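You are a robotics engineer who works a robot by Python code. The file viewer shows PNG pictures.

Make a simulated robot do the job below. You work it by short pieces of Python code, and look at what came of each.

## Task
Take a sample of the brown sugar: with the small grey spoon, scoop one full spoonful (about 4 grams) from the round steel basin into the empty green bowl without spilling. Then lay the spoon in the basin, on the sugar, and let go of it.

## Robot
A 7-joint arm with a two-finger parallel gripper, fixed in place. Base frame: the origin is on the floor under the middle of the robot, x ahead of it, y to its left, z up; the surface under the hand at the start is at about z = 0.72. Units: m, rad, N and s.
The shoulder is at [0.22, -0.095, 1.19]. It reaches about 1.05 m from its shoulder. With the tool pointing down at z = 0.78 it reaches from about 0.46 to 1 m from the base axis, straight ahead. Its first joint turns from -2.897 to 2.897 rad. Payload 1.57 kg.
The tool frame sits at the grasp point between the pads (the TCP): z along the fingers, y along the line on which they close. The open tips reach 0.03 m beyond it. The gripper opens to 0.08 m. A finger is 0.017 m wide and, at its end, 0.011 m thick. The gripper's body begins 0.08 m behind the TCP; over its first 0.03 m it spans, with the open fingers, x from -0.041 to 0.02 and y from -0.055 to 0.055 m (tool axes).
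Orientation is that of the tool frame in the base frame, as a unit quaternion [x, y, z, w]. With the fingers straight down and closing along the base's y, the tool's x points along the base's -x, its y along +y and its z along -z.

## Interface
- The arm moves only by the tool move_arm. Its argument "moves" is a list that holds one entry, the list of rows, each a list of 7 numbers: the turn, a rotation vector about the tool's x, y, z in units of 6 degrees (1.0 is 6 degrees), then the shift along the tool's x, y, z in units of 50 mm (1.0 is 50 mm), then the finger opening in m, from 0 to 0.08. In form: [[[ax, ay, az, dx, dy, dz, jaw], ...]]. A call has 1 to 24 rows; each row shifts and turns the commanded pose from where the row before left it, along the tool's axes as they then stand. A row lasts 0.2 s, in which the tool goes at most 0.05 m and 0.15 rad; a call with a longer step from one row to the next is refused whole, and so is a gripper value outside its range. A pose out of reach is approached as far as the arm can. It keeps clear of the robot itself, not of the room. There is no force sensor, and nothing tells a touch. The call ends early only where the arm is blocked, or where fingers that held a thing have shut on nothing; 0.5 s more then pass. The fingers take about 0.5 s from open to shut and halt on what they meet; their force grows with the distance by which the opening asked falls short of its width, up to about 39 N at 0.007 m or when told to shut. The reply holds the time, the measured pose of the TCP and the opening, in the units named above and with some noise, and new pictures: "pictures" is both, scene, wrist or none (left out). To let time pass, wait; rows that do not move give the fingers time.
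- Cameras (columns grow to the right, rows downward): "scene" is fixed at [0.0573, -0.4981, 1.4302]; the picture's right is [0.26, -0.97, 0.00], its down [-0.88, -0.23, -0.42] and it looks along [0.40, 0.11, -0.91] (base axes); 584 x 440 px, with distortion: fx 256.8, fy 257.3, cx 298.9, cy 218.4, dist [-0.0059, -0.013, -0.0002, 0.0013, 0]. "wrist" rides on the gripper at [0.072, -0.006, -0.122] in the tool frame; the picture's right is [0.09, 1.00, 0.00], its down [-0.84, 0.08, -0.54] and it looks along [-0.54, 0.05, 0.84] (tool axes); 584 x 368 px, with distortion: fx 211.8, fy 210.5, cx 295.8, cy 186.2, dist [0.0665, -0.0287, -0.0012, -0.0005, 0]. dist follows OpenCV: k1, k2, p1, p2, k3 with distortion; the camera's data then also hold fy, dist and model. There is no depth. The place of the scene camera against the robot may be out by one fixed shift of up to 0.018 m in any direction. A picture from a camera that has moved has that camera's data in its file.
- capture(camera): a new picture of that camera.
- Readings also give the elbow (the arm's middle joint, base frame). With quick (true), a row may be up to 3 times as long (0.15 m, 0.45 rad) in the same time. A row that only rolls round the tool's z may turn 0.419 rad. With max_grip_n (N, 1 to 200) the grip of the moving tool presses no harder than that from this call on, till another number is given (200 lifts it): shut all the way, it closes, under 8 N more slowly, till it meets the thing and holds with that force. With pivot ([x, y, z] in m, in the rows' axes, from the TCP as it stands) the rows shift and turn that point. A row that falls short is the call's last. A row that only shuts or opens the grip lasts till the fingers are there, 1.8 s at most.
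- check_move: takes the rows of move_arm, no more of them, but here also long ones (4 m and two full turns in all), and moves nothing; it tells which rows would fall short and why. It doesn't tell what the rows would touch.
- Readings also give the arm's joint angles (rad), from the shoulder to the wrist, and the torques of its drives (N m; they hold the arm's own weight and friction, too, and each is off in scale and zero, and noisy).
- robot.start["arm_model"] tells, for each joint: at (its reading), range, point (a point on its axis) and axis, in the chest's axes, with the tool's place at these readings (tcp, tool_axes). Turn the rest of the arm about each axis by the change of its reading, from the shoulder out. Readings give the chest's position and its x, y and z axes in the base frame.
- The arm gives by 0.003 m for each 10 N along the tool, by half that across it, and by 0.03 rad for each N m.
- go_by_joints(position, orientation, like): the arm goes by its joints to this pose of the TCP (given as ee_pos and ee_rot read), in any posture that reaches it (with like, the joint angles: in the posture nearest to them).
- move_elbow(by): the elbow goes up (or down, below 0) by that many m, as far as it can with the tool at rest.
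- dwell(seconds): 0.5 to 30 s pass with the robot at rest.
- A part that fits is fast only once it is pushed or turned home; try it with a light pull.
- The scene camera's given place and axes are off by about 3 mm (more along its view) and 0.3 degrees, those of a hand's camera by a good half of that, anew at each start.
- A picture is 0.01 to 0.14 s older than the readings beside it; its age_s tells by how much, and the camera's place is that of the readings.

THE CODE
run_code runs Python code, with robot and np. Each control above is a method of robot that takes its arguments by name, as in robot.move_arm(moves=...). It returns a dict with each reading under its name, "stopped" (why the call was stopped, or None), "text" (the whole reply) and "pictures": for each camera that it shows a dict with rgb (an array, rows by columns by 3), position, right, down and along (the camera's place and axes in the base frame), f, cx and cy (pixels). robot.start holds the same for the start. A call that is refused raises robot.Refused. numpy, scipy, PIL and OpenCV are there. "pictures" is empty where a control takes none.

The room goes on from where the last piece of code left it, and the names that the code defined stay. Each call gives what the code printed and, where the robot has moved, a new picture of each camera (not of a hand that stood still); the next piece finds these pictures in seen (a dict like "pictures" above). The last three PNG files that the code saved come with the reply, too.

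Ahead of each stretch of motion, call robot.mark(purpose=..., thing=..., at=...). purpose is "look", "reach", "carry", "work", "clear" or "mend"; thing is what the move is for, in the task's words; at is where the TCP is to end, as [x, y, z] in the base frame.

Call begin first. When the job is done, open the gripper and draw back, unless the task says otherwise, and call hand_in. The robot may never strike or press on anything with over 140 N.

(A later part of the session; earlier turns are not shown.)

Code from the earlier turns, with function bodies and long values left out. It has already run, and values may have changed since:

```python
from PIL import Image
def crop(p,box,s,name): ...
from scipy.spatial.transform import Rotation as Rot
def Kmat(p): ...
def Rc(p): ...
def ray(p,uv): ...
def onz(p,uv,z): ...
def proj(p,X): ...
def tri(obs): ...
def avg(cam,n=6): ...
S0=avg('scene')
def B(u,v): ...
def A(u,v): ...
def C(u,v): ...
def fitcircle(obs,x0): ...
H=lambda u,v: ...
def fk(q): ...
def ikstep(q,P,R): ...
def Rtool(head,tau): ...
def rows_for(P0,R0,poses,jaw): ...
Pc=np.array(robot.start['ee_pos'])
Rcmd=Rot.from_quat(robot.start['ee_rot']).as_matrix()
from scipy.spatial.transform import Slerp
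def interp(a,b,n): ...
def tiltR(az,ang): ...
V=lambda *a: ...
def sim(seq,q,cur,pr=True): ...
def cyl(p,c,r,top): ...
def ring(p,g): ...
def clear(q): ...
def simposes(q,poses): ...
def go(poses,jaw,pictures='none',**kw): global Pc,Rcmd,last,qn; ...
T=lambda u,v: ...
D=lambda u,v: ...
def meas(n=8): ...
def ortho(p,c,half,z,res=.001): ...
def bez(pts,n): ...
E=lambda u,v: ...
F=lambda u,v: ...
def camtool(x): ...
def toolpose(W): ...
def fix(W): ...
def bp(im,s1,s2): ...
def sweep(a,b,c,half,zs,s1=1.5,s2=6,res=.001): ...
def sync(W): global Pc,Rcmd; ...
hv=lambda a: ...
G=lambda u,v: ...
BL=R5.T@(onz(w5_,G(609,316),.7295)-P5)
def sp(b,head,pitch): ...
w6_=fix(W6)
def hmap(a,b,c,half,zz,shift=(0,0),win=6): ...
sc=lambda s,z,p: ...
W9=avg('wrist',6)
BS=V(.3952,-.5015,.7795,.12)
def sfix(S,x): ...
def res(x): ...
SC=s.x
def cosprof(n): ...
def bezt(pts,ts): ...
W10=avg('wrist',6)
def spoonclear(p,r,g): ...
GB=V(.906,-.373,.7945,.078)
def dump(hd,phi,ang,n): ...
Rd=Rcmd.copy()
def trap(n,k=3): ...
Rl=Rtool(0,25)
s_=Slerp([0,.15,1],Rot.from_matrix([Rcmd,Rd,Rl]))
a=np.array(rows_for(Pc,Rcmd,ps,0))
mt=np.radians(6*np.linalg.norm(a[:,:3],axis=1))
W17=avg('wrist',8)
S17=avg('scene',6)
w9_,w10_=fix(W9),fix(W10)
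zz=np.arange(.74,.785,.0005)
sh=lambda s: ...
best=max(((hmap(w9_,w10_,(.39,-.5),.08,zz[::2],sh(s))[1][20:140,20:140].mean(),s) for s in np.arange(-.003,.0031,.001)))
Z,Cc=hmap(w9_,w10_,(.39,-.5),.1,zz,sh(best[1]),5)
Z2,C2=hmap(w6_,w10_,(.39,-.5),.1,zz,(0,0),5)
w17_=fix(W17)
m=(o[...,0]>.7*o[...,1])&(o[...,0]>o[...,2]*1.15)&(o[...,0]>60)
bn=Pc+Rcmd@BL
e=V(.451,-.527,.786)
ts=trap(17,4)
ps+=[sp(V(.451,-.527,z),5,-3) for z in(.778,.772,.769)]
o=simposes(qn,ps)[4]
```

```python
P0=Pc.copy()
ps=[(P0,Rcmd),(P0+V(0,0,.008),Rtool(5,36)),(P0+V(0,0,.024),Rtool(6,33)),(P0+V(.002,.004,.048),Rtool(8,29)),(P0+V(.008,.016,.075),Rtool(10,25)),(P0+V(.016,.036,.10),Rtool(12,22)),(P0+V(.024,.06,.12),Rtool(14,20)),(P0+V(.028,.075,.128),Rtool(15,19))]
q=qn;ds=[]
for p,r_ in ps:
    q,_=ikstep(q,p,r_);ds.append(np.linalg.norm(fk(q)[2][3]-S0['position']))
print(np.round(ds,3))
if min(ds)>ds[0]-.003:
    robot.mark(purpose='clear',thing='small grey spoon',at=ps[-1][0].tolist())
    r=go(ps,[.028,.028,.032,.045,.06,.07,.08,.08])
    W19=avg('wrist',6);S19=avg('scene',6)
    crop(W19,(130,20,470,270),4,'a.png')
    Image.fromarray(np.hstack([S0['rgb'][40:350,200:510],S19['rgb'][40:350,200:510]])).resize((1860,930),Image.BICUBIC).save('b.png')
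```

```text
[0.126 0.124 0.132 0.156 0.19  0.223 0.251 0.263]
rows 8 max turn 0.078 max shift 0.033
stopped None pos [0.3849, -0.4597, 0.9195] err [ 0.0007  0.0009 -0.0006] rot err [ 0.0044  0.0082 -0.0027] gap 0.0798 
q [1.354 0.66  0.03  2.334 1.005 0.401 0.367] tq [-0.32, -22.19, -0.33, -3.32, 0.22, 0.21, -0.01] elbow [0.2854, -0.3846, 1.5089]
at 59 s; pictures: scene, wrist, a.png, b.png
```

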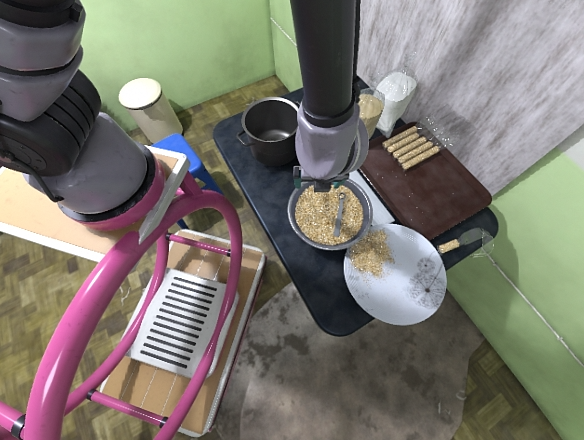

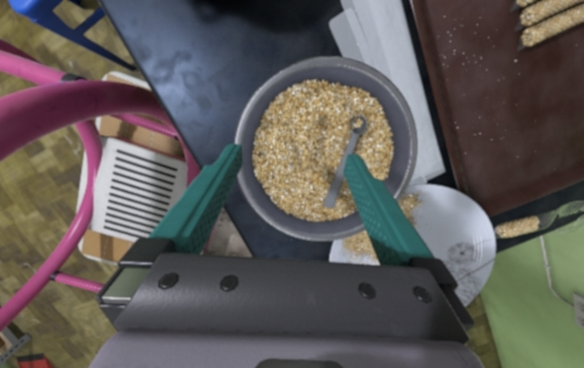

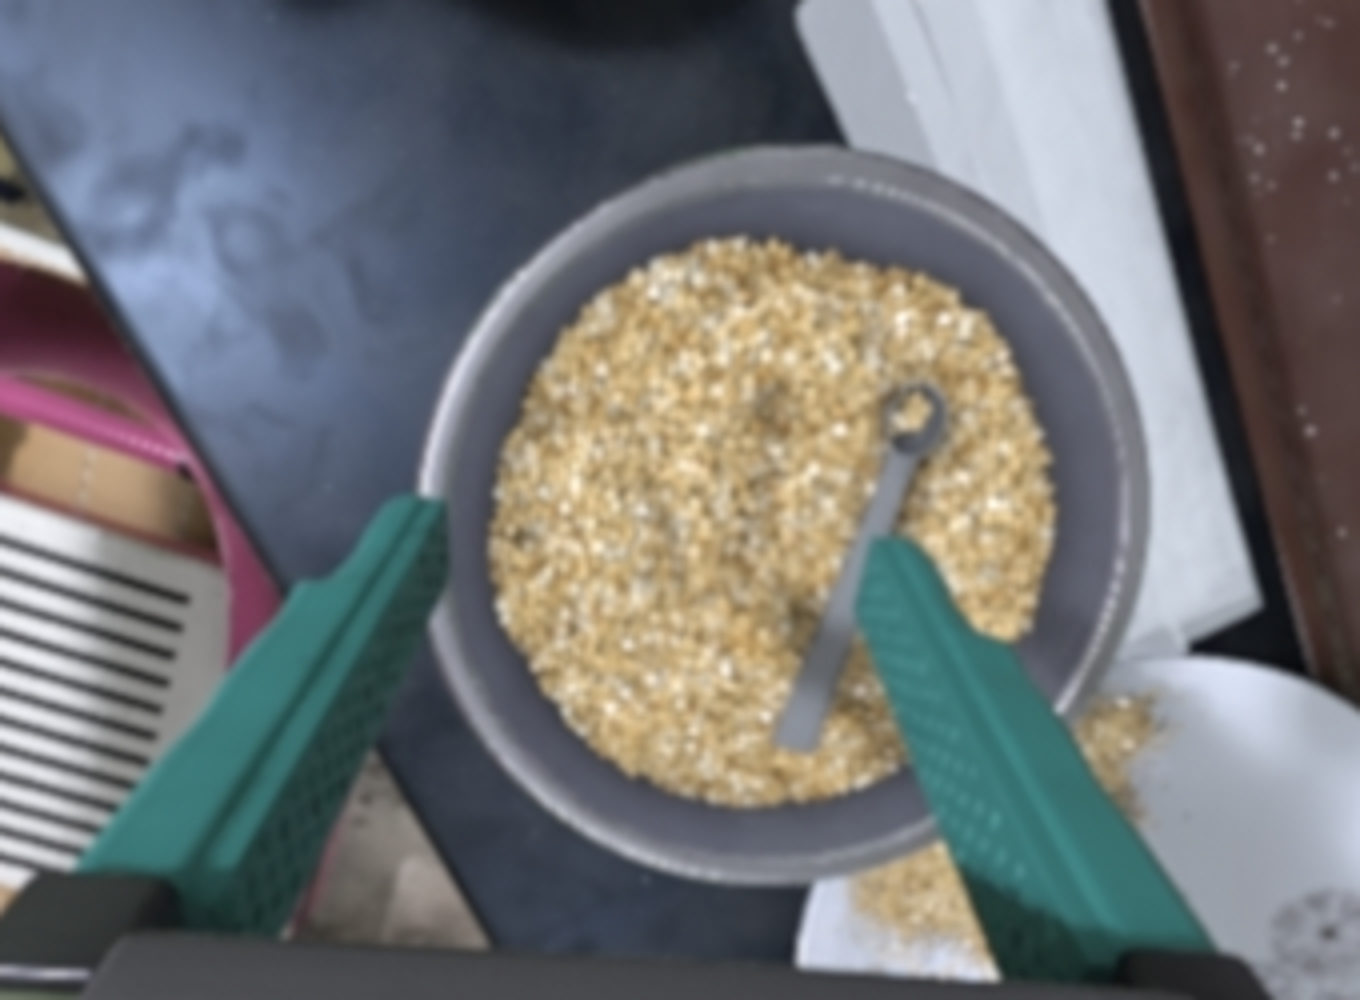

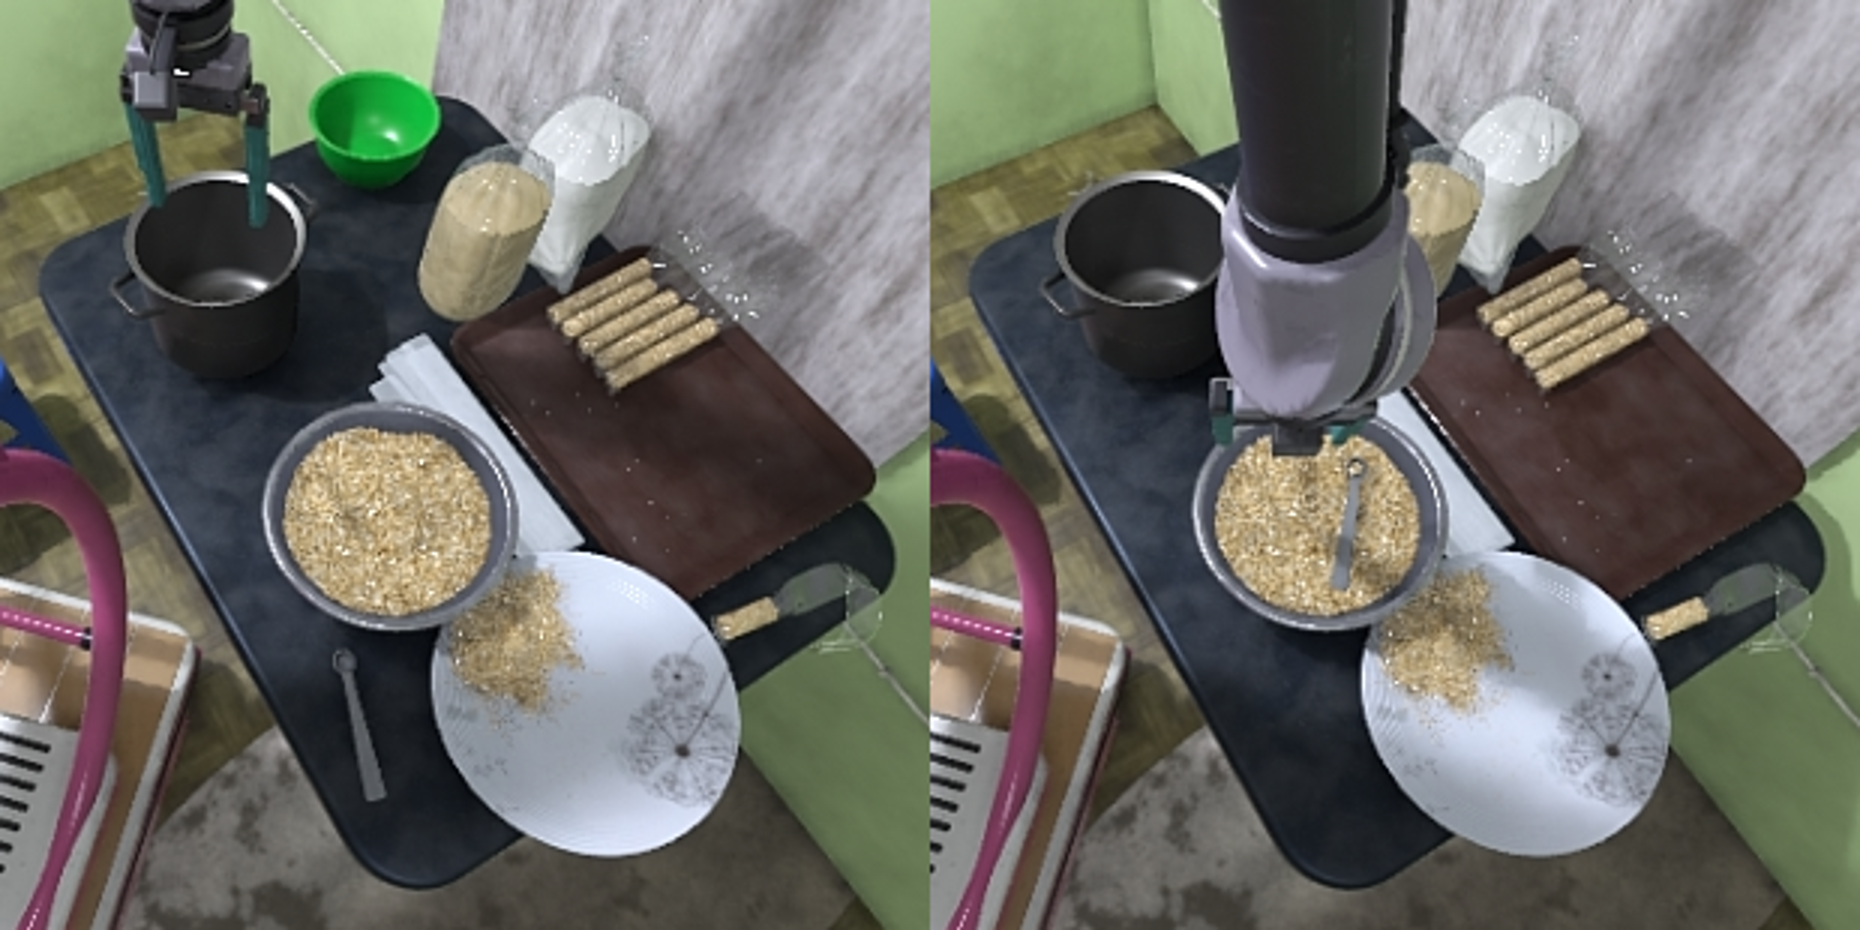

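Request:
hand_in()

```text
Handed in.
```

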